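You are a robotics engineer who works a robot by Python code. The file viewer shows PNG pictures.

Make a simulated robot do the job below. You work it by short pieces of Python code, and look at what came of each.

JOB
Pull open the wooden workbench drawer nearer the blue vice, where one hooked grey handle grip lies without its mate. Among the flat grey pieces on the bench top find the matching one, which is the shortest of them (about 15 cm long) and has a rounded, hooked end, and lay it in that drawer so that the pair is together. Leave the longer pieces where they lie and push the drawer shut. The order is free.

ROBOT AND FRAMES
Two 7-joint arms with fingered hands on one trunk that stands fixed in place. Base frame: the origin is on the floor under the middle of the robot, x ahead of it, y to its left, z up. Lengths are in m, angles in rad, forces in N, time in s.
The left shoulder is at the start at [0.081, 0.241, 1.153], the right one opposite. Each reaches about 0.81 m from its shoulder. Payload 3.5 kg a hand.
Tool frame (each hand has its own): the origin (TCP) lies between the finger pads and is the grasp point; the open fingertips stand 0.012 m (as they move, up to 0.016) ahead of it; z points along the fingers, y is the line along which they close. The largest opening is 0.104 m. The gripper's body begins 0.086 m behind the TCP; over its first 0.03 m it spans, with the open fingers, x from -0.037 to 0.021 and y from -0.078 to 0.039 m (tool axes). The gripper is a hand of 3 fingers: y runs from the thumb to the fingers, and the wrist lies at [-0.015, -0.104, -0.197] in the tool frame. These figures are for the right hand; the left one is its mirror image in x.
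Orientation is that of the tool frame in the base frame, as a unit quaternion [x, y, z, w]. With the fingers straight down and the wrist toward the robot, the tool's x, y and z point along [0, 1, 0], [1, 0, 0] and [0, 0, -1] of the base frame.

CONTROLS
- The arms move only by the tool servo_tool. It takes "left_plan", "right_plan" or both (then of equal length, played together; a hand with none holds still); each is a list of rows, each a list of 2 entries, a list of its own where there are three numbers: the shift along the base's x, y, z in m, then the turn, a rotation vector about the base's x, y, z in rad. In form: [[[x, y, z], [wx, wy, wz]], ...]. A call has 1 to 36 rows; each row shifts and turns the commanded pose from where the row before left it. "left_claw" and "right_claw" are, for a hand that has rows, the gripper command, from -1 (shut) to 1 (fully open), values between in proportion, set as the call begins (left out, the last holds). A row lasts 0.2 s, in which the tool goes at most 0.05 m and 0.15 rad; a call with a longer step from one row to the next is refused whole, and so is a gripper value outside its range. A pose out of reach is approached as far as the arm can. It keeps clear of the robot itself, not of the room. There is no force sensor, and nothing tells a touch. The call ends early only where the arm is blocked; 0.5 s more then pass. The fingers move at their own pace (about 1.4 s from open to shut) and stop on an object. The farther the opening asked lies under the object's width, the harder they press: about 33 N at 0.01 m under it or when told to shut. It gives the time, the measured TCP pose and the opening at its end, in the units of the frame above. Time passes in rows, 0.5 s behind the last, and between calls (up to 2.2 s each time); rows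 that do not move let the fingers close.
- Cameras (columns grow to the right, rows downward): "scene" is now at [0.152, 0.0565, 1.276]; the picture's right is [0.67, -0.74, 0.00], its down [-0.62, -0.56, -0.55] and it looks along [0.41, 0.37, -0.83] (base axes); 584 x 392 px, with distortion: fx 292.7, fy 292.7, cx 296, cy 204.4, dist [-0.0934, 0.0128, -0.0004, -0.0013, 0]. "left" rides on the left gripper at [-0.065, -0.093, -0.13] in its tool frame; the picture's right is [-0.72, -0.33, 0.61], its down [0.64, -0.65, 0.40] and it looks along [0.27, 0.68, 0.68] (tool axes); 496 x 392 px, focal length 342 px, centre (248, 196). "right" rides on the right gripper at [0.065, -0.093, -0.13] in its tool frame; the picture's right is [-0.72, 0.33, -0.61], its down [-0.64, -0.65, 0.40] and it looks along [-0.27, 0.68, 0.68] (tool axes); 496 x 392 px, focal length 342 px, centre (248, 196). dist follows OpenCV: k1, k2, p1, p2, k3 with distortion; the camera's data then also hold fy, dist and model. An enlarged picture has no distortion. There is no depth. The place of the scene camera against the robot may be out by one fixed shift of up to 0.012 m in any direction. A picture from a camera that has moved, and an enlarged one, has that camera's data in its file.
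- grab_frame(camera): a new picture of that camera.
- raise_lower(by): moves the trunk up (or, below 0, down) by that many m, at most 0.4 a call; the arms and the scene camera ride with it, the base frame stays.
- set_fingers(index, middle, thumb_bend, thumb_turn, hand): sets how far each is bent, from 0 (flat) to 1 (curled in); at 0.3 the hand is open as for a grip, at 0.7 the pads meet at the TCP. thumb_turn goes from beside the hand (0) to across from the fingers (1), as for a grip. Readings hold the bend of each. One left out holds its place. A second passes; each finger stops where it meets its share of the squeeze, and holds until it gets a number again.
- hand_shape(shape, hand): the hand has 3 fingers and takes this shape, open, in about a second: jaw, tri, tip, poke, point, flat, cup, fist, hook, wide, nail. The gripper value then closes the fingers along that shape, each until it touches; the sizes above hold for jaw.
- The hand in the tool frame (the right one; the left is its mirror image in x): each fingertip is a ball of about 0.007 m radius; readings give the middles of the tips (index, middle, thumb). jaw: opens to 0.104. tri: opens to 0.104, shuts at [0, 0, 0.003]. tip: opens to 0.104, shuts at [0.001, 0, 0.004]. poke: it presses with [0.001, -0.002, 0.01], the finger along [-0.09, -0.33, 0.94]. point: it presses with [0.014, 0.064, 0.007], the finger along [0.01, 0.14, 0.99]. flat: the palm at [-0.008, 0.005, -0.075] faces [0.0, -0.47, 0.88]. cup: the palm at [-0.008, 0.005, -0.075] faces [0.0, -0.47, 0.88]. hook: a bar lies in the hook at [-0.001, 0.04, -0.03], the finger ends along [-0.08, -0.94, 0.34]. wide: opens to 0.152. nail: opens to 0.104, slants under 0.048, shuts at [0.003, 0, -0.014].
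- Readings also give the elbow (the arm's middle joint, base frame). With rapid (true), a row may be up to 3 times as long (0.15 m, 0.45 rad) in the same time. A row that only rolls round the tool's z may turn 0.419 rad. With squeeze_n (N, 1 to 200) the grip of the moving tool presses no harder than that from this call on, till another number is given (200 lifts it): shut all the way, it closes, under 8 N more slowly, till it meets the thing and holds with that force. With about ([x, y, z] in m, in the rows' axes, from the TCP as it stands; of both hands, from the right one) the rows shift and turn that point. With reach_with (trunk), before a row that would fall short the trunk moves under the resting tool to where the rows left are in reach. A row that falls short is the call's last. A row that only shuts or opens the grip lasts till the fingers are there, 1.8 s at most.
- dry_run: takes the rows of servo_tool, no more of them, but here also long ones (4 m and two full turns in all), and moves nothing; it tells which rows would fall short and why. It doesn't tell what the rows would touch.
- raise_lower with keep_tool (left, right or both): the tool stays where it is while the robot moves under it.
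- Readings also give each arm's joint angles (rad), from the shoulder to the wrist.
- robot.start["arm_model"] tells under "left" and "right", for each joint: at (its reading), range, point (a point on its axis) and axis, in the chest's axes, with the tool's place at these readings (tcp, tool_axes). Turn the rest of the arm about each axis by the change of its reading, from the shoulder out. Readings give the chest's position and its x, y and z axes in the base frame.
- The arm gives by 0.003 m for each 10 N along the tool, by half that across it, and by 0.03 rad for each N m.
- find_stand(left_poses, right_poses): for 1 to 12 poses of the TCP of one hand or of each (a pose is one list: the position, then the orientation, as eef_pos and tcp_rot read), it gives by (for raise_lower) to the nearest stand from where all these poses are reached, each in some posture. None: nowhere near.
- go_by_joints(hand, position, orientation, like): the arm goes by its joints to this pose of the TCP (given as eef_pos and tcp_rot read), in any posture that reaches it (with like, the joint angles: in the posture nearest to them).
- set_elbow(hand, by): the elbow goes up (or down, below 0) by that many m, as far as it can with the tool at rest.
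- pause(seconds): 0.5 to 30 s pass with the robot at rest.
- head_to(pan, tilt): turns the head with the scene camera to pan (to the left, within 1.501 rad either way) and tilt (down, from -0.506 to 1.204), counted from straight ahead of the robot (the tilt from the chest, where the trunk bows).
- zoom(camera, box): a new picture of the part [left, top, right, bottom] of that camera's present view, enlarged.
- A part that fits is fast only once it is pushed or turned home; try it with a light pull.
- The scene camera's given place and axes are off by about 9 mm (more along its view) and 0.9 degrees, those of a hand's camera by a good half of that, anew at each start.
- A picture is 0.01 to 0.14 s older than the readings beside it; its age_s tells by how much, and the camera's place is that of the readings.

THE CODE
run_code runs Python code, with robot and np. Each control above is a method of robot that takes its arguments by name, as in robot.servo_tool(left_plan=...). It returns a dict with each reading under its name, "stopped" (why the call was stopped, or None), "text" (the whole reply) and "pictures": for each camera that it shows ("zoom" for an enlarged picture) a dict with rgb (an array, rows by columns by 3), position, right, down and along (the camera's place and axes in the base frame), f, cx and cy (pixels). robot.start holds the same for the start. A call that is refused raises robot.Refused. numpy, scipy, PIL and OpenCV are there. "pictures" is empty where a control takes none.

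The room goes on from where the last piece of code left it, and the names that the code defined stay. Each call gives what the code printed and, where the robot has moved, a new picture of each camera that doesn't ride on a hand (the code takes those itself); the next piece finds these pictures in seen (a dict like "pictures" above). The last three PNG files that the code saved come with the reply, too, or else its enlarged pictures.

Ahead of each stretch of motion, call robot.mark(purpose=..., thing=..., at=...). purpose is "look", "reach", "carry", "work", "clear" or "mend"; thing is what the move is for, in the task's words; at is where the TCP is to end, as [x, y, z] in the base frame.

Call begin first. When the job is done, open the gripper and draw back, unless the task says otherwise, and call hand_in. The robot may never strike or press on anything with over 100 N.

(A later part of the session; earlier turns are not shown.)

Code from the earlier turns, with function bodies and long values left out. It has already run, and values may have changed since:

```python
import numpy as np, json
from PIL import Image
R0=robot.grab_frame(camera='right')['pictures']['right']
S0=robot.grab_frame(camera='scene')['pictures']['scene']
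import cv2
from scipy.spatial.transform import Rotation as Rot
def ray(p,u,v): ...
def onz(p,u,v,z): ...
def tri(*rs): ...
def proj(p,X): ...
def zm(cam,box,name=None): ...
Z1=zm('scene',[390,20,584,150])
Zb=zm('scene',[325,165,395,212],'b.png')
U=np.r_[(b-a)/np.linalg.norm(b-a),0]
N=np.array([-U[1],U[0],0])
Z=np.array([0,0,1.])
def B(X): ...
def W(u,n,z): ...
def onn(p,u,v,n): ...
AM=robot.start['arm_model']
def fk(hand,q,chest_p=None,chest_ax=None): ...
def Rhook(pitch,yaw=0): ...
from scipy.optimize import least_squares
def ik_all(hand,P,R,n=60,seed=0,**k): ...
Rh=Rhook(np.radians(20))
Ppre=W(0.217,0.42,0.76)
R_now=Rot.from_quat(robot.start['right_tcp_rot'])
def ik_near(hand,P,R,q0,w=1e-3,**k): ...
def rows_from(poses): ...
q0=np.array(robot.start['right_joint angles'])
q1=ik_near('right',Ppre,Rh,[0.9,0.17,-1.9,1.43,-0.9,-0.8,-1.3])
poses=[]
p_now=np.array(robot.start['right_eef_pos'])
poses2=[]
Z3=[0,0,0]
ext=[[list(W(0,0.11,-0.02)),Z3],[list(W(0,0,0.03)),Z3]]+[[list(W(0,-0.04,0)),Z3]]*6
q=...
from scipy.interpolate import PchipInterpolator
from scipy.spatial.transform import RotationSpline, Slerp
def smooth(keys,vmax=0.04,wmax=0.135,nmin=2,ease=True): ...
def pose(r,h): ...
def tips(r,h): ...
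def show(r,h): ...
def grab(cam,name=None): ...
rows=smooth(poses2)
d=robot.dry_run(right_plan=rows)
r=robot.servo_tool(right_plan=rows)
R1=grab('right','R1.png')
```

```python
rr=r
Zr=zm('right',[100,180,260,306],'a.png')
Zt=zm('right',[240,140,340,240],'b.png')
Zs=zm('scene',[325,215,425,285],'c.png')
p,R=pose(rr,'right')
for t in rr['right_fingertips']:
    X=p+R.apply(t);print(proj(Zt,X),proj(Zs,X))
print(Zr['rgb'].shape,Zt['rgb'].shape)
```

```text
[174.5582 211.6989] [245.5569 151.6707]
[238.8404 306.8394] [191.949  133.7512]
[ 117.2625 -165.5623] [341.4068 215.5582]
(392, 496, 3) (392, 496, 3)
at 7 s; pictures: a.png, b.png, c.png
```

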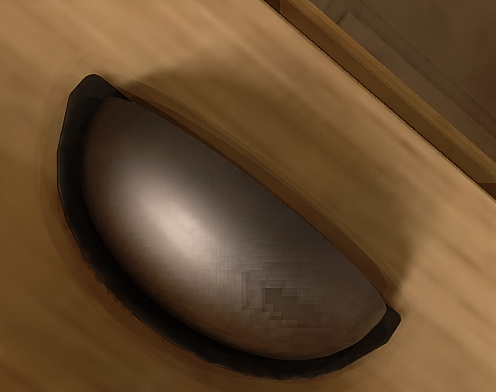

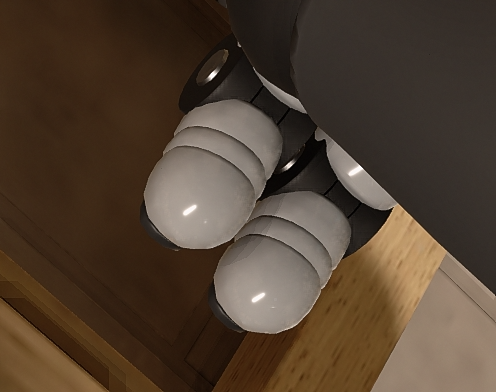

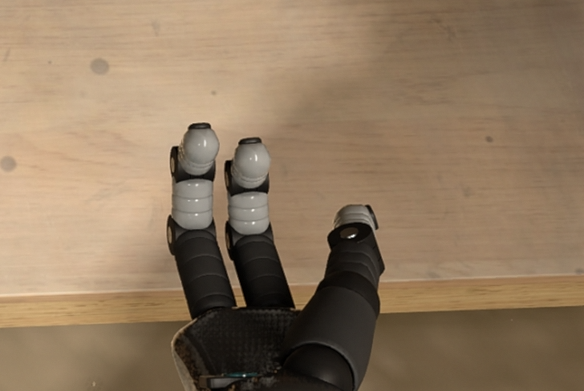

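```python
import copy
def shifted(p,du,dv,fref):
    # turn camera so that predicted pixel moves by (du,dv) at focal fref
    q=dict(p);q['cx']=p['cx']+du*p['f']/fref;q['cy']=p['cy']+dv*p['f']/fref;return q
def moved(p,d):
    q=dict(p);q['position']=np.array(p['position'])+d;return q
print(Zt['f'],Zs['f'],Zr['f'],Zb['f'])
dist_t=0.182
dR=-(24*Zt['right']-18*Zt['down'])/Zt['f']*0.178
for nm,cr,cs in(('raw',Zr,Zb),('rot',shifted(Zr,24,-18,Zt['f']),shifted(Zb,8,8,Zs['f'])),('shift',moved(Zr,dR),shifted(Zb,8,8,Zs['f']))):
    Lc,e1=tri(ray(cr,401,317),ray(cs,107,207));Rc,e2=tri(ray(cr,93,74),ray(cs,487,196))
    print(nm,B(Lc),e1,B(Rc),e2)
    zz=(Lc[2]+Rc[2])/2;nf=(B(Lc)[1]+B(Rc)[1])/2
    print('  lip',B(onz(cs,305,277,zz)),'top flange',[B(onn(cr,*q,nf)) for q in[(120,290),(150,318),(180,340)]])
    print('  lip r',[B(onz(cr,*q,zz)) for q in[(200,134),(260,175),(320,225)]])
for nm,c in(('raw',R1),('rot',shifted(R1,24,-18,Zt['f']))):
    print([B(onn(c,q[0]/2,q[1]/2,0.519)) for q in[(0,40),(400,385),(830,777),(0,522),(390,783)]])
```

```text
1340.1 1585.1 1059.8 2396.8
raw [0.1706 0.5343 0.7483] [0.0023, 0.0023] [0.2745 0.5353 0.7478] [0.0029, 0.0029]
  lip [0.2231 0.5112 0.748 ] top flange [array([0.234 , 0.5348, 0.7834]), array([0.2239, 0.5348, 0.7846]), array([0.2146, 0.5348, 0.7846])]
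  lip r [array([0.2463, 0.5069, 0.748 ]), array([0.2304, 0.5017, 0.748 ]), array([0.2113, 0.5036, 0.748 ])]
rot [0.1692 0.5375 0.7524] [0.0003, 0.0003] [0.2733 0.5379 0.7516] [0.0002, 0.0002]
  lip [0.2194 0.5125 0.752 ] top flange [array([0.235 , 0.5377, 0.7883]), array([0.225 , 0.5377, 0.7895]), array([0.2157, 0.5377, 0.7897])]
  lip r [array([0.2468, 0.513 , 0.752 ]), array([0.2307, 0.5078, 0.752 ]), array([0.2111, 0.5104, 0.752 ])]
shift [0.1688 0.5383 0.7503] [0.0006, 0.0006] [0.2733 0.5389 0.7499] [0.0008, 0.0008]
  lip [0.2199 0.5138 0.7501] top flange [array([0.2344, 0.5386, 0.7867]), array([0.2243, 0.5386, 0.7879]), array([0.2149, 0.5386, 0.788 ])]
  lip r [array([0.2461, 0.5148, 0.7501]), array([0.2299, 0.5095, 0.7501]), array([0.2102, 0.5114, 0.7501])]
[array([0.4121, 0.519 , 0.7077]), array([0.2373, 0.519 , 0.7087]), array([-0.0613,  0.519 ,  0.719 ]), array([0.308 , 0.519 , 0.8246]), array([0.1519, 0.519 , 0.8272])]
[array([0.4118, 0.519 , 0.7129]), array([0.2389, 0.519 , 0.7149]), array([-0.055 ,  0.519 ,  0.7268]), array([0.3086, 0.519 , 0.8284]), array([0.1543, 0.519 , 0.8316])]
at 7 s; pictures: none, as the robot has not moved
```

```python
Rk=Rhook(np.radians(20),0.27)
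ft=np.array(rr['right_fingertips']);mid=ft[:2].mean(0)
print([B(Rk.apply(t-mid)) for t in ft])
def tcp_for(tipb,R=Rk): return W(*tipb)-R.apply(mid)
p,R=pose(rr,'right')
P1=tcp_for([0.221,0.526,0.735])
keys=[(p,R),(tcp_for([0.220,0.495,0.729]),Rk),(P1,Rk)]
rows=smooth(keys,vmax=0.025);print(len(rows),B(P1))
ext=[[[0,0,0.027],Z3]]+[[list(W(0,-0.04,0)),Z3]]*6
d=robot.dry_run(right_plan=rows+ext);print(d['text'])
assert 'every row' in d['text']
robot.mark(purpose='reach',thing='cup pull of the drawer nearer the blue vice',at=[float(v) for v in P1])
rr=robot.servo_tool(right_plan=rows);show(rr,'right')
R2=grab('right','R1.png')
Zr2=zm('right',[190,130,370,272],'a.png')
Zs2=zm('scene',[325,165,405,225],'b.png')
```

```text
[array([ 0.0105, -0.0016,  0.0001]), array([-0.0105,  0.0016, -0.0001]), array([ 0.0534, -0.0082, -0.0234])]
6 [0.2217 0.5271 0.7731]
every row is in reach
right fingertips at the last pose, as now bent (base frame): [[0.365, 0.031, 0.764], [0.354, 0.047, 0.762], [0.391, -0.006, 0.74]]
right stopped None tcp(b) [0.2226 0.5275 0.7733] gap 0.0398 bend [0.59, 0.52, 0.75, 0.14] q [0.764, -0.091, -1.241, 0.925, -1.045, 0.026, -1.552]
 tips tool [[0.0087, 0.0339, -0.0178], [-0.0107, 0.0371, -0.0098], [0.0483, 0.0499, -0.0426]]
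 tips b [[0.2324766294921755, 0.5246205473725022, 0.7354029440864669], [0.21150096168713625, 0.527859692406285, 0.7350433615747146], [0.2754458979911759, 0.5176676095015943, 0.7120684498853037]]
at 9 s; pictures: scene, R1.png, a.png, b.png
```

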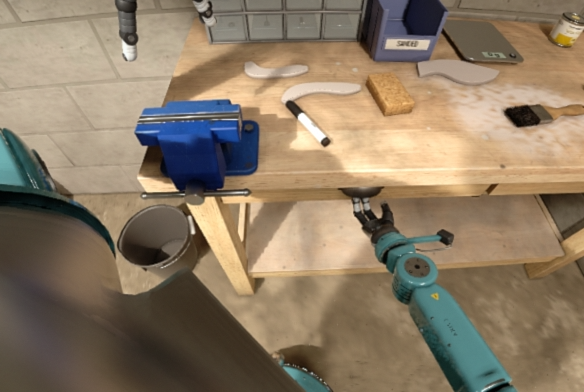

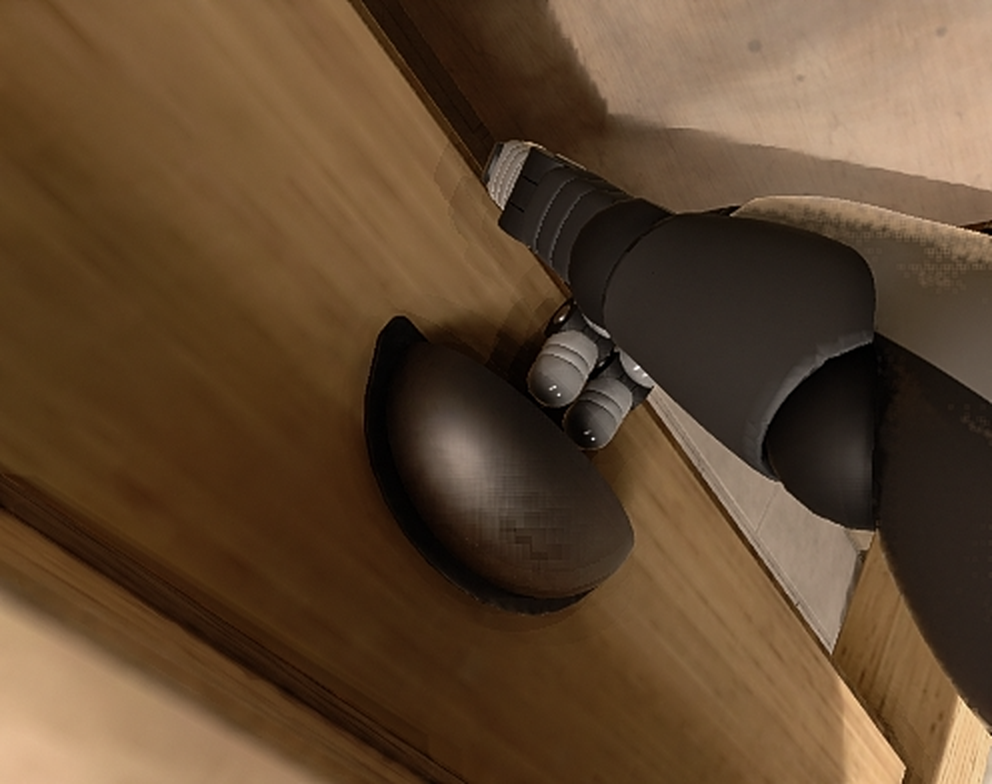

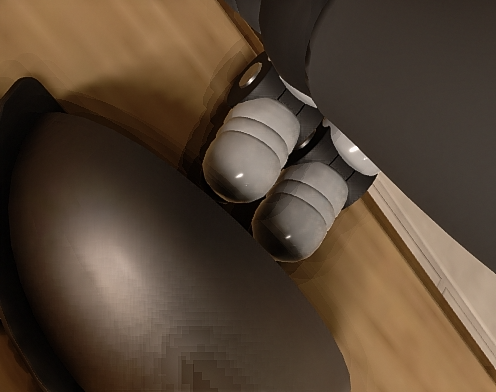

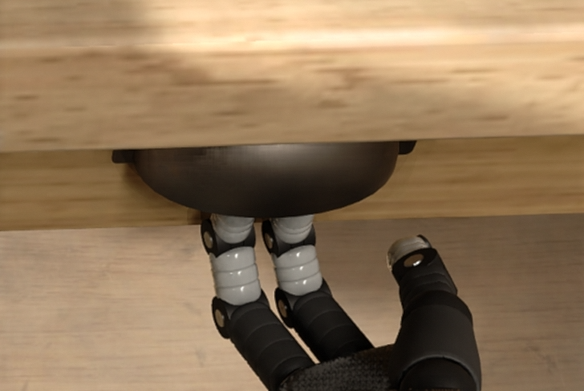

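```python
for nm,c1,c2 in(('rot',shifted(Zr,24,-18,Zt['f']),shifted(Zr2,24,-18,Zt['f'])),('shift',moved(Zr,dR),moved(Zr2,-(24*Zr2['right']-18*Zr2['down'])/Zt['f']*0.178))):
    X,e=tri(ray(c1,93,74),ray(c2,27,76));print(nm,B(X),e)
    X,e=tri(ray(shifted(Zb,8,8,Zs['f']),487,196),ray(c2,27,76));print(nm,B(X),e)
    print([B(onz(c2,*q,0.751)) for q in[(120,132),(180,175),(230,216),(280,265),(320,320)]])
print([B(onz(shifted(Zs2,8,8,Zs['f']),*q,0.751)) for q in[(200,209),(235,216),(265,218),(300,215),(340,207)]])
```

```text
rot [0.2731 0.5348 0.7522] [0.0001, 0.0001]
rot [0.2727 0.537  0.7519] [0.0008, 0.0008]
[array([0.2574, 0.525 , 0.751 ]), array([0.2465, 0.5188, 0.751 ]), array([0.2359, 0.5147, 0.751 ]), array([0.2224, 0.5124, 0.751 ]), array([0.2052, 0.5142, 0.751 ])]
shift [0.2721 0.5385 0.7502] [0.0008, 0.0008]
shift [0.2728 0.5369 0.7522] [0.0006, 0.0006]
[array([0.2571, 0.5259, 0.751 ]), array([0.2461, 0.5196, 0.751 ]), array([0.2355, 0.5154, 0.751 ]), array([0.2221, 0.5128, 0.751 ]), array([0.2052, 0.5142, 0.751 ])]
[array([0.1966, 0.5174, 0.751 ]), array([0.2082, 0.5141, 0.751 ]), array([0.2183, 0.5129, 0.751 ]), array([0.2304, 0.5137, 0.751 ]), array([0.2447, 0.5166, 0.751 ])]
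at 9 s; pictures: none, as the robot has not moved
```

```python
def line(vec,steps):
    vec=np.array(vec,float);steps=np.array(steps,float);steps=steps/steps.sum()
    return [[[float(v) for v in vec*s],[0,0,0]] for s in steps]
p,R=pose(rr,'right')
up=W(-0.0005,0.0008,0.026)
robot.mark(purpose='reach',thing='cup pull of the drawer nearer the blue vice',at=[float(v) for v in p+up])
rr=robot.servo_tool(right_plan=line(up,[1,1,0.6]));show(rr,'right')
Zr3=zm('right',[190,130,370,272],'a.png')
tb=tips(rr,'right')
if rr['stopped'] is None and tb[:2,2].min()>0.758:
    pull=W(0,-0.18,0)
    robot.mark(purpose='work',thing='drawer nearer the blue vice',at=[float(v) for v in p+up+pull])
    rr=robot.servo_tool(right_plan=line(pull,[5,10,15,22,25,25,25,23,18,12]));show(rr,'right')
    R3=grab('right','R1.png')
    Zs3=zm('scene',[200,150,520,365],'b.png')
```

```text
right stopped None tcp(b) [0.2211 0.5275 0.798 ] gap 0.0398 bend [0.59, 0.52, 0.75, 0.14] q [0.939, -0.014, -1.529, 1.066, -0.838, -0.154, -1.436]
 tips tool [[0.0087, 0.0339, -0.0178], [-0.0107, 0.0371, -0.0098], [0.0483, 0.0499, -0.0426]]
 tips b [[0.2309671841950394, 0.5246299617987251, 0.7600995072670365], [0.21000014366155872, 0.527925351188871, 0.7597479108582191], [0.27390783951353115, 0.5175559608796287, 0.7367487335793166]]
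right stopped None tcp(b) [0.2243 0.3524 0.8004] gap 0.0395 bend [0.6, 0.53, 0.75, 0.14] q [0.831, 0.492, -1.7, 1.801, -0.857, -0.463, -1.531]
 tips tool [[0.0081, 0.0319, -0.0165], [-0.0095, 0.0369, -0.0106], [0.0483, 0.0499, -0.0426]]
 tips b [[0.2334889578986757, 0.3503773793901604, 0.7648162082186963], [0.2146183455143415, 0.3527861259062375, 0.7620471057537268], [0.2772404752540573, 0.3433566992140026, 0.7391692828870734]]
at 12 s; pictures: scene, a.png, R1.png, b.png
```

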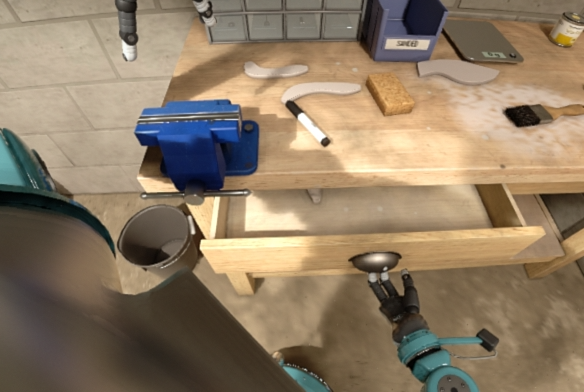

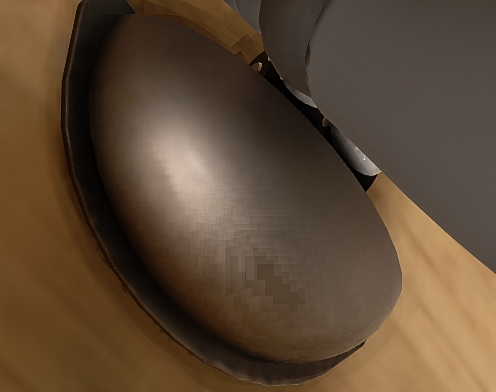

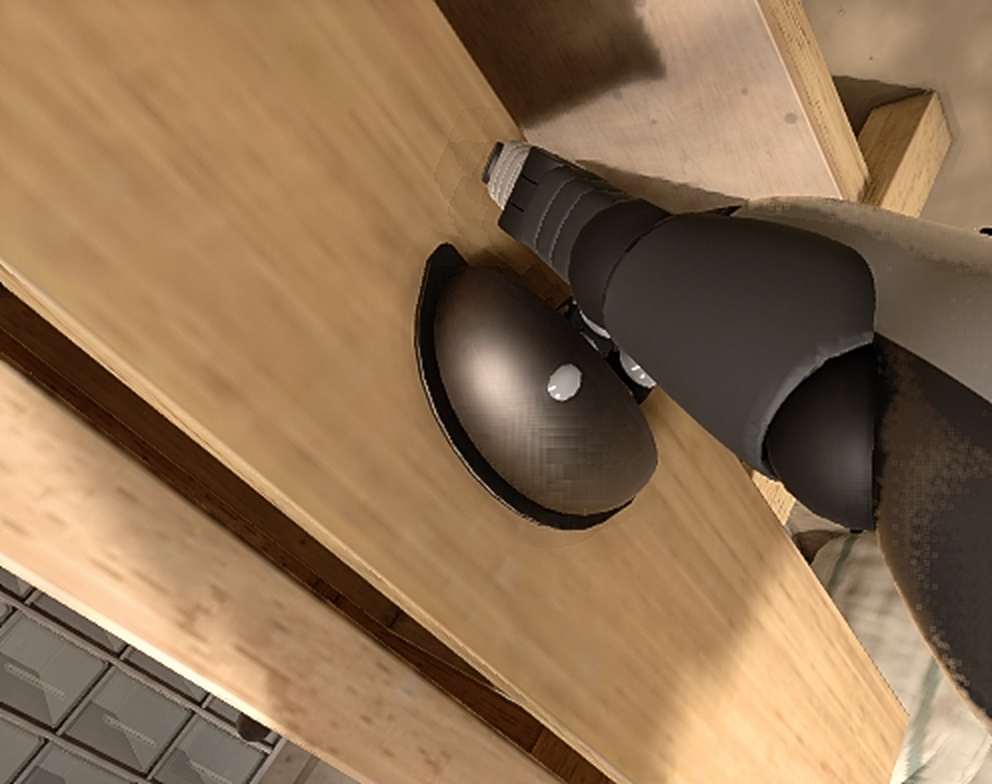

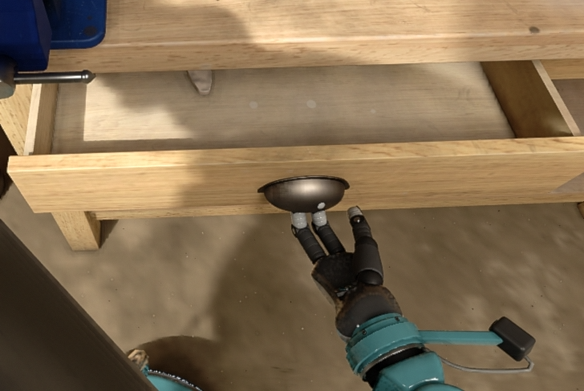

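```python
def cs(p): return shifted(p,8,8,1585.1)
def cr(p): return shifted(p,24,-18,1340.1)
Zs4=zm('scene',[340,240,410,287],'a.png')
Zs5=zm('scene',[190,170,350,277],'b.png')
Zs6=zm('scene',[440,170,560,251],'c.png')
print(rr['text'])
X,e=tri(ray(cs(Zs3),349,187),ray(cr(R3),443/2,243/2));print(B(X),e)
```

```text
clock: 12.0
left_eef_pos: [0.3288, 0.4373, 1.0936]
left_tcp_rot: [0.707, 0.707, 0.0, 0.001]
left_finger_gap: 0.1038
left_shape: jaw
left_bend: [0.3, 0.3, 0.3, 0.97]
left_fingertips: [[-0.0066, 0.0577, 0.0031], [0.0114, 0.0588, 0.0038], [0.0, -0.0595, 0.0021]]
left_joint angles: [-0.185, 1.216, 1.232, 2.3, 1.562, -1.843, 0.407]
left_elbow: [0.0616, 0.5323, 1.0764]
right_eef_pos: [0.4093, 0.0836, 0.8004]
right_tcp_rot: [-0.552, 0.149, -0.22, 0.791]
right_finger_gap: 0.0395
right_shape: hook
right_bend: [0.6, 0.53, 0.75, 0.14]
right_fingertips: [[0.0081, 0.0319, -0.0165], [-0.0095, 0.0369, -0.0106], [0.0483, 0.0499, -0.0426]]
right_joint angles: [0.831, 0.492, -1.7, 1.801, -0.857, -0.463, -1.531]
right_elbow: [0.2489, -0.355, 0.9314]
right joints allow a turn about the tool's z of: [2.094, -2.269]
trunk travel left (down, up): [-0.25, 0.504]
chest position: [0.0627, 0.0013, 1.1561]
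chest axes: [[0.9852, -0.0001, -0.1716], [0.0, 1.0, -0.0005], [0.1716, 0.0005, 0.9852]]
head pan, tilt: [0.735, 0.983]
[0.275  0.3688 0.7529] [0.0004, 0.0004]
at 12 s; pictures: a.png, b.png, c.png
```

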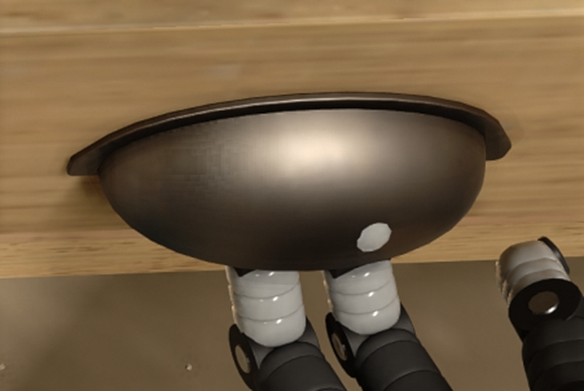

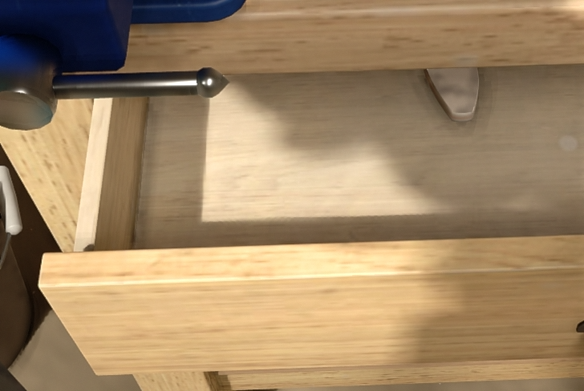

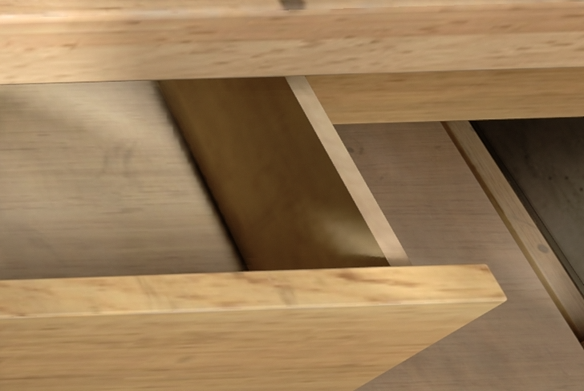

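```python
nf=0.371
c5,c6=cs(Zs5),cs(Zs6)
tl=B(onn(c5,39,287,nf));tr=B(onn(c6,507,300,nf));print('front top corners',tl,tr,'bottom left',B(onn(c5,94,374,nf)))
zt=(tl[2]+tr[2])/2
print('rear top edge',B(onz(c5,43,253,zt)),B(onz(c6,487,264,zt)))
for zs in(0.80,0.81,0.82):
    print(zs,'side top L inner',B(onz(c5,112,99,zs)),B(onz(c5,97,245,zs)),'R inner',B(onz(c6,286,77,zs)),B(onz(c6,389,265,zs)))
for zf in(0.71,0.72,0.73,0.74):
    print(zf,'floor L',B(onz(c5,148,99,zf)),B(onz(c5,134,248,zf)),'R',B(onz(c6,158,82,zf)),B(onz(c6,247,270,zf)),'tip',B(onz(c5,461,116,zf+0.01)),B(onz(c5,452,69,zf+0.01)))
Zv=zm('scene',[130,90,270,215],'a.png')
Zl=zm('left',[190,130,290,260],'b.png')
Zp=zm('scene',[236,45,316,99],'c.png')
```

```text
front top corners [-0.0963  0.371   0.8164] [0.5392 0.371  0.8229] bottom left [-0.0973  0.371   0.7015]
rear top edge [-0.096   0.3874  0.8197] [0.5434 0.3899 0.8197]
0.8 side top L inner [-0.079   0.4919  0.8   ] [-0.0763  0.4013  0.8   ] R inner [0.5208 0.5081 0.8   ] [0.5199 0.4013 0.8   ]
0.81 side top L inner [-0.076   0.4847  0.81  ] [-0.0733  0.396   0.81  ] R inner [0.5113 0.5005 0.81  ] [0.5104 0.396  0.81  ]
0.82 side top L inner [-0.0729  0.4775  0.82  ] [-0.0704  0.3907  0.82  ] R inner [0.5017 0.493  0.82  ] [0.5008 0.3907 0.82  ]
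0.71 floor L [-0.0826  0.5559  0.71  ] [-0.0806  0.4461  0.71  ] R [0.5301 0.5748 0.71  ] [0.5291 0.4485 0.71  ] tip [0.1214 0.5285 0.72  ] [0.1181 0.5662 0.72  ]
0.72 floor L [-0.0799  0.5487  0.72  ] [-0.078   0.4408  0.72  ] R [0.5219 0.5672 0.72  ] [0.5209 0.4432 0.72  ] tip [0.1204 0.5217 0.73  ] [0.1172 0.5587 0.73  ]
0.73 floor L [-0.0773  0.5415  0.73  ] [-0.0754  0.4356  0.73  ] R [0.5136 0.5597 0.73  ] [0.5127 0.4379 0.73  ] tip [0.1194 0.5149 0.74  ] [0.1162 0.5512 0.74  ]
0.74 floor L [-0.0747  0.5343  0.74  ] [-0.0729  0.4304  0.74  ] R [0.5054 0.5522 0.74  ] [0.5045 0.4326 0.74  ] tip [0.1184 0.508  0.75  ] [0.1153 0.5437 0.75  ]
at 12 s; pictures: a.png, b.png, c.png
```

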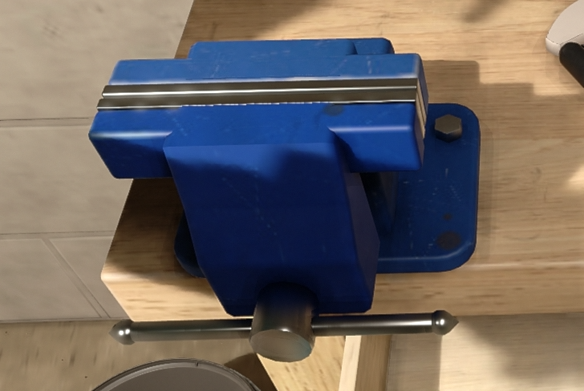

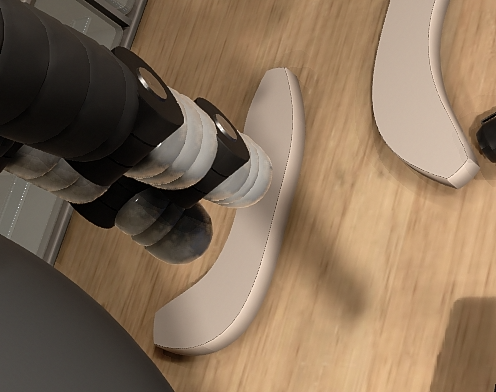

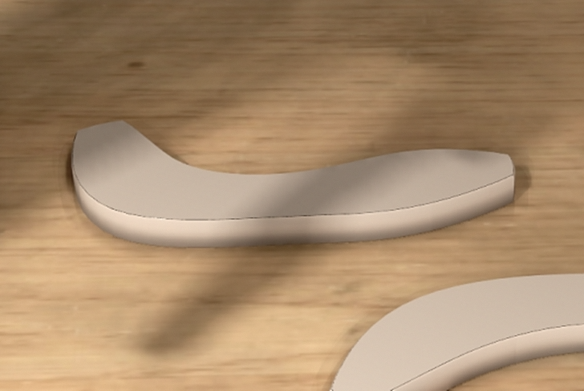

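```python
p,R=pose(rr,'right');b0=B(p)
tot=W(0.003,-0.083,0)
robot.mark(purpose='work',thing='drawer nearer the blue vice',at=[float(v) for v in p+tot])
rr=robot.servo_tool(right_plan=line(W(0.001,-0.011,0),[1,1]));show(rr,'right');print(rr['chest position'])
b1=B(pose(rr,'right')[0]);print('moved',b1-b0)
if b0[1]-b1[1]>0.008:
    rr=robot.servo_tool(right_plan=line(W(0.002,-0.072,0),[8,14,17,16,11,6]));show(rr,'right');print(rr['chest position'])
R4=grab('right','R1.png')
Zs3=zm('scene',[180,160,540,392],'b.png')
```

```text
right stopped None tcp(b) [0.2237 0.3417 0.7998] gap 0.0398 bend [0.59, 0.52, 0.75, 0.14] q [0.815, 0.522, -1.7, 1.833, -0.878, -0.469, -1.531]
 tips tool [[0.0083, 0.0322, -0.0164], [-0.0101, 0.0367, -0.0096], [0.0483, 0.0499, -0.0426]]
 tips b [[0.23314172934210176, 0.3397955559692924, 0.7639827669330433], [0.21333385439951527, 0.3427325018032719, 0.7619647383338596], [0.27674441871240235, 0.33230973531451447, 0.7386352232887062]]
[0.0626, 0.0012, 1.1561]
moved [-0.0005 -0.0108 -0.0006]
right stopped None tcp(b) [0.2256 0.2687 0.8008] gap 0.0398 bend [0.59, 0.53, 0.75, 0.14] q [0.71, 0.71, -1.721, 2.002, -1.061, -0.494, -1.471]
 tips tool [[0.0083, 0.0322, -0.0164], [-0.0101, 0.0367, -0.0096], [0.0483, 0.0499, -0.0426]]
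 tips b [[0.23492021196901394, 0.2667749871843128, 0.7649526248745425], [0.21510540965382677, 0.2697084537016722, 0.7629985564515886], [0.2784421719863837, 0.2592969310987857, 0.7394644379357237]]
[0.0626, 0.0014, 1.1563]
at 14 s; pictures: scene, R1.png, b.png
```

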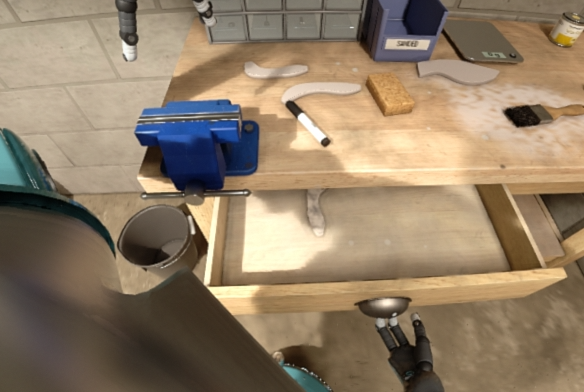

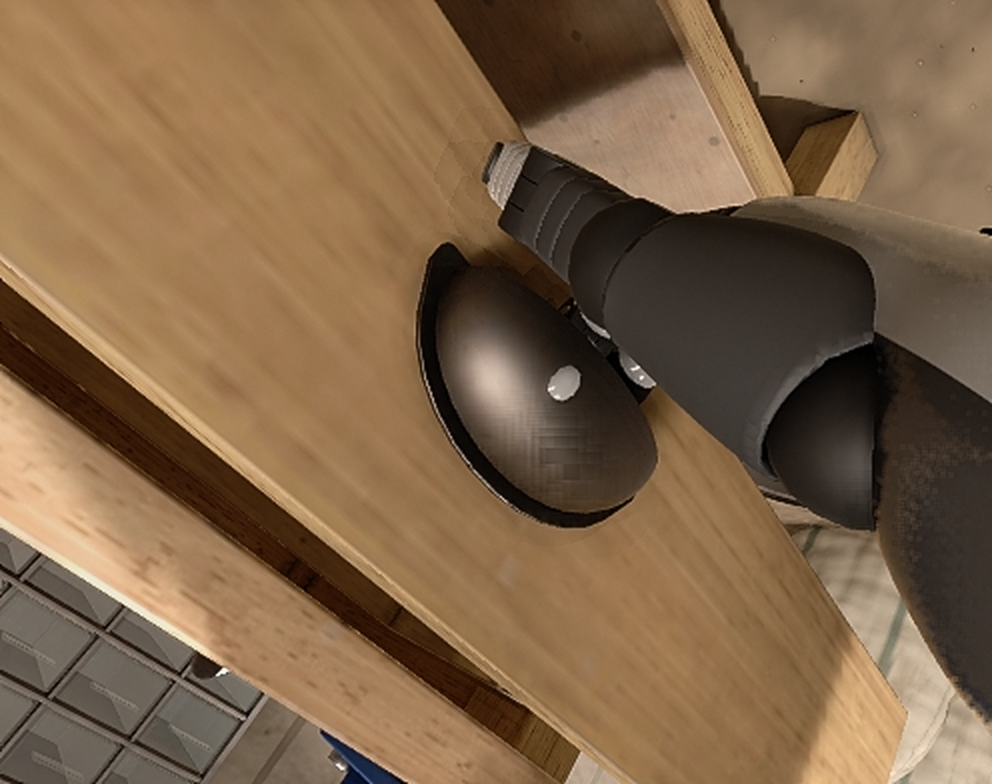

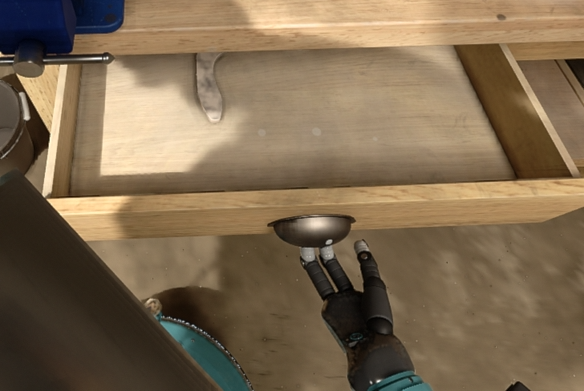

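```python
Zs7=zm('scene',[280,180,440,287],'a.png')
L1=grab('left','L1.png')
Zv2=zm('scene',[130,90,270,215],'c.png')
```

```text
at 14 s; pictures: a.png, L1.png, c.png
```

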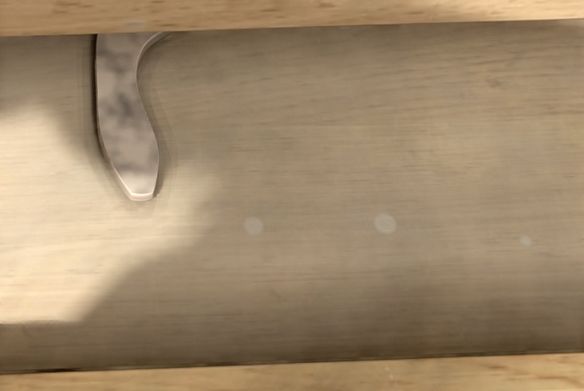

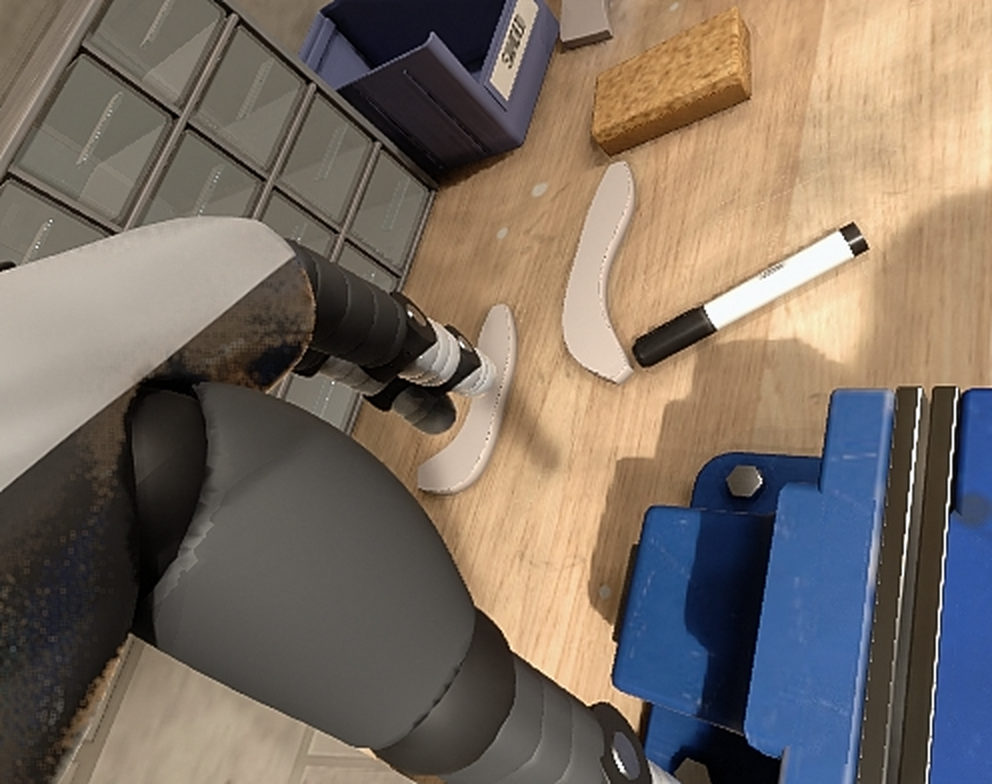

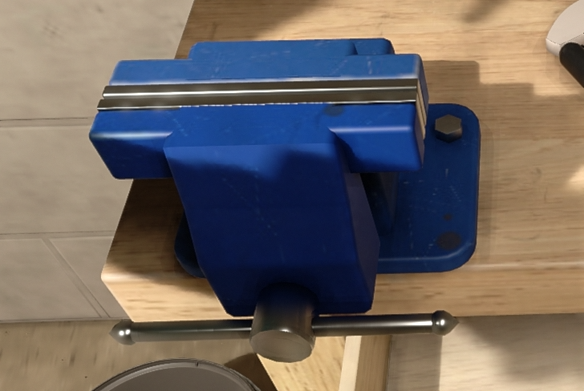

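```python
dd=W(0.0018,-0.0837,0)
X,e=tri(ray(moved(cs(Zs5),dd),568,144),ray(cs(Zs7),253,226));print('floor drop',B(X),e)
X,e=tri(ray(moved(cs(Zs5),dd),461,116),ray(cs(Zs7),142,194));print('mate tip',B(X),e)
print([B(onz(cs(Zs7),*q,0.735)) for q in[(142,194),(98,130),(158,160),(97,36),(165,32)]])
p,R=pose(rr,'left')
for t in rr['left_fingertips']: print('left tip proj',proj(Zl,p+R.apply(t)),Zl['f'])
print('jaw end',[ (B(x[0]),x[1]) for x in [tri(ray(cs(Zv2),417,80),ray(L1,897/2,388/2)),tri(ray(cs(Zv2),417,100),ray(L1,958/2,388/2)),tri(ray(cs(Zv2),448,124),ray(L1,745/2,481/2))]])
for a,b in(((77,130),(155,345)),((124,122),(155,312)),((510,155),(268,70)),((514,173),(288,68))):
    X,e=tri(ray(cs(Zp),*a),ray(Zl,*b));print('piece',B(X),e)
for z in(0.91,0.93,0.95): print(z,[B(onz(cs(Zv2),*q,z)) for q in[(458,322),(283,340),(110,333)]])
print('cabinet',[B(onz(cs(S0),q[0]/2,q[1]/2,0.88)) for q in[(420,88),(715,82)]])
```

```text
floor drop [0.1881 0.4207 0.7207] [0.0007, 0.0007]
mate tip [0.1231 0.4438 0.7214] [0.0, 0.0]
[array([0.1218, 0.4366, 0.735 ]), array([0.0982, 0.4817, 0.735 ]), array([0.1331, 0.4593, 0.735 ]), array([0.1014, 0.5535, 0.735 ]), array([0.1459, 0.5552, 0.735 ])]
left tip proj [218.1642 159.5244] 1030.8
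left tip proj [157.9279 214.0939] 1030.8
left tip proj [449.1692 774.6765] 1030.8
jaw end [(array([-0.008 ,  0.4801,  1.0117]), [0.0037, 0.0037]), (array([-0.0073,  0.4651,  1.0123]), [0.0044, 0.0044]), (array([-0.0133,  0.5627,  0.9131]), [0.0047, 0.0047])]
piece [-0.0407  0.8049  0.8973] [0.0066, 0.0066]
piece [-0.0249  0.8148  0.8948] [0.0058, 0.0058]
piece [0.1079 0.7918 0.8943] [0.0049, 0.0049]
piece [0.108  0.7775 0.8956] [0.0056, 0.0056]
0.91 [array([0.0032, 0.4205, 0.91  ]), array([-0.0853,  0.4121,  0.91  ]), array([-0.1746,  0.4196,  0.91  ])]
0.93 [array([0.0065, 0.4057, 0.93  ]), array([-0.0771,  0.3978,  0.93  ]), array([-0.1615,  0.4048,  0.93  ])]
0.95 [array([0.0099, 0.3909, 0.95  ]), array([-0.0689,  0.3834,  0.95  ]), array([-0.1484,  0.3901,  0.95  ])]
cabinet [array([-0.1459,  0.9503,  0.88  ]), array([0.2581, 0.9507, 0.88  ])]
at 14 s; pictures: none, as the robot has not moved
```

```python
Zf=zm('scene',[110,0,230,80],'a.png')
p,R=pose(rr,'left')
for t in rr['left_fingertips']: print('left tip proj',proj(Zf,p+R.apply(t)))
Zl2=zm('left',[190,130,290,230],'b.png')
for t in rr['left_fingertips']: print('left tip proj',proj(Zl2,p+R.apply(t)))
Zl3=zm('left',[230,0,460,200],'c.png')
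Z0b=zm('scene',[220,30,420,165]);Z1b=zm('scene',[390,20,584,150])
rr_f=rr
```

```text
left tip proj [472.5922 140.7752]
left tip proj [441.6661 124.5927]
left tip proj [130.3434 275.5739]
left tip proj [209.4604 206.5576]
left tip proj [131.1586 277.5113]
left tip proj [ 509.7783 1005.4787]
at 14 s; pictures: a.png, b.png, c.png
```

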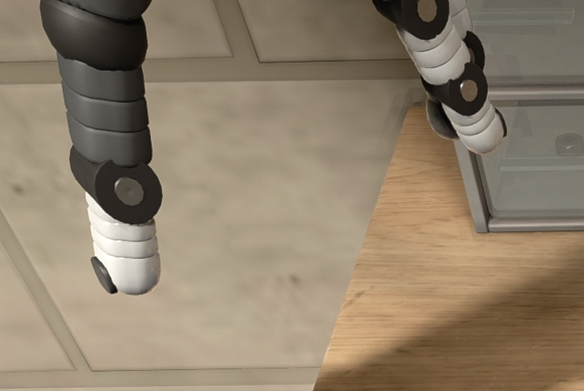

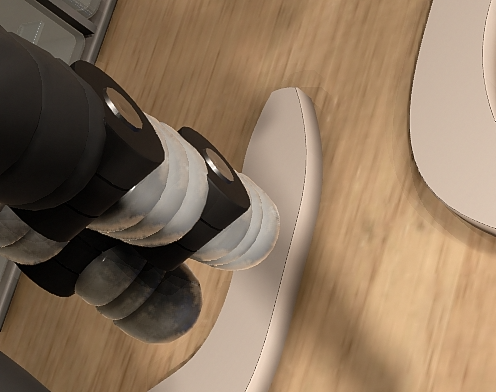

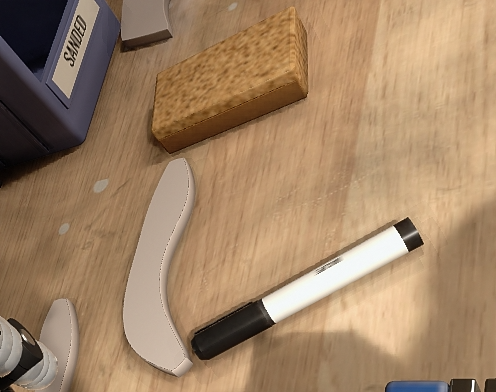

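```python
def corr(p,x):
    A=np.c_[p['right'],p['down'],p['along']]
    q=dict(p);q['position']=np.array(p['position'])+A@x[:3]
    A2=A@Rot.from_rotvec(x[3:6]).as_matrix();q['right'],q['down'],q['along']=A2.T;return q
pl,Rl=pose(rr_f,'left');LT=[pl+Rl.apply(t) for t in rr_f['left_fingertips']]
RT=[W(0.2251908,0.4153627,0.7217451),W(0.2057363,0.4238514,0.7214928)]
known=[('s',Zf,(481,133),LT[0],3),('s',Zf,(130,267),LT[2],3),('s',Zs,(252,158),RT[0],2),('s',Zs,(201,143),RT[1],2),
 ('l',Zl2,(237,228),LT[0],4),('l',Zl2,(160,301),LT[1],4),('r',Zt,(197,199),RT[0],4),('r',Zt,(266,284),RT[1],4)]
# free points: list of (obs, on bench plane?)
free=[([('s',Z0b,(337,107)),('l',Zl3,(64,229))],1),([('s',Z0b,(385,124)),('l',Zl3,(101,186))],1),
 ([('s',Z1b,(105,238)),('l',Zl3,(232,7)),('r',R0,(269/2-.25,97/2-.25))],1),
 ([('s',Z1,(101,332)),('r',R0,(239/2-.25,238/2-.25))],1),([('s',Z1,(256,351)),('r',R0,(411/2-.25,295/2-.25))],1),
 ([('s',Zv2,(448,124)),('l',L1,(745/2-.25,481/2-.25))],0),([('s',Zv2,(417,80)),('l',L1,(897/2,388/2))],0),
 ([('s',Zb,(107,207)),('r',Zr,(401,317))],0),([('s',Zb,(487,196)),('r',Zr,(93,74)),('r',Zr2,(27,76))],0),
 ([('s',Zp,(77,130)),('l',Zl,(155,345))],0),([('s',Zp,(124,122)),('l',Zl,(155,312))],0),([('s',Zp,(510,155)),('l',Zl2,(274,91))],0),([('s',Zp,(514,173)),('l',Zl2,(297,88))],0)]
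def fit():
    X0=[tri(*[ray(o[1],*o[2]) for o in f[0]])[0] for f in free]
    def res(v):
        c={'s':v[0:6],'l':v[6:12],'r':v[12:18]};zb=v[18];Xs=v[19:].reshape(-1,3);r=[]
        for k,sg in(('s',1),('l',.55),('r',.55)): r+=list(c[k][:3]/(0.006*sg))+list(c[k][3:]/(0.009*sg))
        for k,p,uv,X,s in known: r+=list((proj(corr(p,c[k]),X)-uv)/s)
        for (obs,pl_),X in zip(free,Xs):
            for k,p,uv in obs: r+=list((proj(corr(p,c[k]),X)-uv)/max(1.0,p['f']/600))
            if pl_: r.append((X[2]-zb)/0.0005)
        return np.array(r)
    s=least_squares(res,np.r_[np.zeros(18),0.88,np.ravel(X0)],x_scale=0.01)
    return s
s=fit();v=s.x;C={'s':v[0:6],'l':v[6:12],'r':v[12:18]}
print(C,v[18],'rms',np.sqrt(np.mean(s.fun**2)),np.abs(s.fun).max());print(np.round(s.fun,1))
cov=np.linalg.inv(s.jac.T@s.jac);print('sd zb',np.sqrt(cov[18,18]))
for X in v[19:].reshape(-1,3): print(B(X))
```

```text
{'s': array([-0.0005, -0.0029,  0.0049, -0.003 , -0.0034, -0.01  ]), 'l': array([-0.0048, -0.0036,  0.0045, -0.0005,  0.001 ,  0.0082]), 'r': array([-0.0036,  0.0014, -0.0021, -0.0052,  0.0013, -0.0009])} 0.8844960628130565 rms 0.5721124324176324 1.656925732996447
[-0.1 -0.5  0.8 -0.3 -0.4 -1.1 -1.5 -1.1  1.4 -0.1  0.2  1.7 -1.1  0.4
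 -0.6 -1.1  0.3 -0.2 -0.  -0.3  0.9 -0.3  0.7  1.1 -0.8 -0.7  0.2  0.1
 -0.6  0.   0.3 -1.1 -1.5  1.4  0.2 -0.5  0.4  0.3 -0.   0.1 -0.2  0.1
  0.1 -0.   0.6 -0.2  0.6  0.6 -0.  -0.8  0.  -0.5 -0.2  0.5  0.3 -0.
 -0.2  0.1  0.4 -0.1  0.  -0.5  0.4 -0.3 -0.6 -0.1  0.1 -0.1 -0.1  0.1
 -0.1  0.   0.   0.2 -0.4 -0.   1.3  0.2 -0.8 -0.5  0.6 -0.3 -0.5  0.1
 -0.1  0.1  0.1 -0.   0.  -0.  -0.  -0.2  0.4 -0.3 -0.3]
sd zb 0.002721410830838595
[0.1827 0.8191 0.8845]
[0.2208 0.7918 0.8845]
[0.3777 0.7063 0.8845]
[0.34   0.5871 0.8845]
[0.4534 0.563  0.8845]
[-0.0121  0.5705  0.9053]
[-0.0068  0.4856  1.0071]
[0.1686 0.536  0.7514]
[0.2725 0.5382 0.751 ]
[-0.0406  0.8129  0.8914]
[-0.0246  0.8215  0.8899]
[0.1077 0.7941 0.8925]
[0.1082 0.7822 0.8928]
at 14 s; pictures: none, as the robot has not moved
```

```python
out=[(77,130),(73,160),(85,195),(120,212),(180,219),(260,218),(340,215),(420,203),(470,190),(514,173),(510,155),(450,149),(400,154),(330,167),(260,174),(200,170),(160,152),(124,122)]
PO=np.array([B(onz(corr(Zp,C['s']),*q,0.893)) for q in out]);print(PO[:,:2].round(4).tolist())
M=cv2.moments((PO[:,:2]*1000).astype(np.float32));cen=np.array([M['m10'],M['m01']])/M['m00']/1000;print('centroid',cen)
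print('mid piece',[B(onz(corr(Z0b,C['s']),*q,0.893)) for q in[(182,213),(215,175),(260,163),(330,163),(401,172)]])
def Rdown(yaw,tilt=0):
    y=N;z=-Z;x=np.cross(y,z)
    return Rot.from_rotvec(Z*yaw)*Rot.from_rotvec(U*tilt)*Rot.from_matrix(np.c_[x,y,z])
ck=dict(chest_p=rr['chest position'],chest_ax=rr['chest axes'])
q=np.array(rr['left_joint angles']);pl,Rl=pose(rr,'left');print(B(pl))
for b,yaw in(((0.0,0.70,1.05),-0.4),((0.03,0.79,0.96),-0.08),((0.03,0.79,0.888),-0.08),((0.05,0.77,0.98),-0.08),((0.13,0.55,0.98),-0.1),((0.15,0.40,0.95),-0.1),((0.15,0.40,0.725),-0.1)):
    q=ik_near('left',W(*b),Rdown(yaw),q,**ck);f=fk('left',q,**ck);print(b,np.round(q,2),'err',np.round(np.linalg.norm(f[0]-W(*b)),4),'elb',B(f[2][3]),'wr',B(f[2][5]))
```

```text
[[-0.0398, 0.8112], [-0.0398, 0.7932], [-0.0342, 0.7727], [-0.0221, 0.7628], [-0.0022, 0.7585], [0.024, 0.7586], [0.0502, 0.7597], [0.0766, 0.766], [0.0934, 0.7731], [0.1085, 0.7826], [0.1076, 0.7933], [0.0874, 0.7973], [0.0704, 0.7946], [0.0468, 0.7874], [0.0234, 0.7837], [0.0032, 0.7865], [-0.0107, 0.7974], [-0.024, 0.8158]]
centroid [0.0259 0.78  ]
mid piece [array([0.0482, 0.6641, 0.893 ]), array([0.074 , 0.7105, 0.893 ]), array([0.1102, 0.7255, 0.893 ]), array([0.166 , 0.7244, 0.893 ]), array([0.2208, 0.7115, 0.893 ])]
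[-0.086   0.5403  1.0935]
(0.0, 0.7, 1.05) [-0.58  1.7   0.99  1.83  1.29 -1.29  0.77] err 0.0 elb [-0.2912  0.4724  1.1884] wr [-0.0546  0.6097  1.2473]
(0.03, 0.79, 0.96) [-0.94  2.01  0.93  1.43  1.21 -1.03  1.12] err 0.0 elb [-0.2069  0.5121  1.203 ] wr [0.0066 0.6872 1.1573]
(0.03, 0.79, 0.888) [-1.1   2.04  0.9   1.4   1.12 -0.88  1.25] err 0.0 elb [-0.1952  0.5185  1.1811] wr [0.0066 0.6872 1.0853]
(0.05, 0.77, 0.98) [-0.9   2.03  0.96  1.5   1.2  -1.12  1.18] err 0.0 elb [-0.2035  0.5115  1.2116] wr [0.0266 0.6672 1.1773]
(0.13, 0.55, 0.98) [-0.85  2.2   1.01  2.21  1.15 -1.51  1.92] err 0.0 elb [-0.1593  0.5132  1.2435] wr [0.1046 0.4477 1.1773]
(0.15, 0.4, 0.95) [-1.09  2.57  1.26  2.45  1.24 -1.81  2.5 ] err 0.0 elb [-0.039   0.5112  1.2244] wr [0.1246 0.2977 1.1473]
(0.15, 0.4, 0.725) [-1.15  2.57  0.56  2.3   0.67 -1.2   2.69] err 0.0782 elb [-0.0455  0.519   1.1929] wr [0.076  0.3697 0.9898]
at 14 s; pictures: none, as the robot has not moved
```

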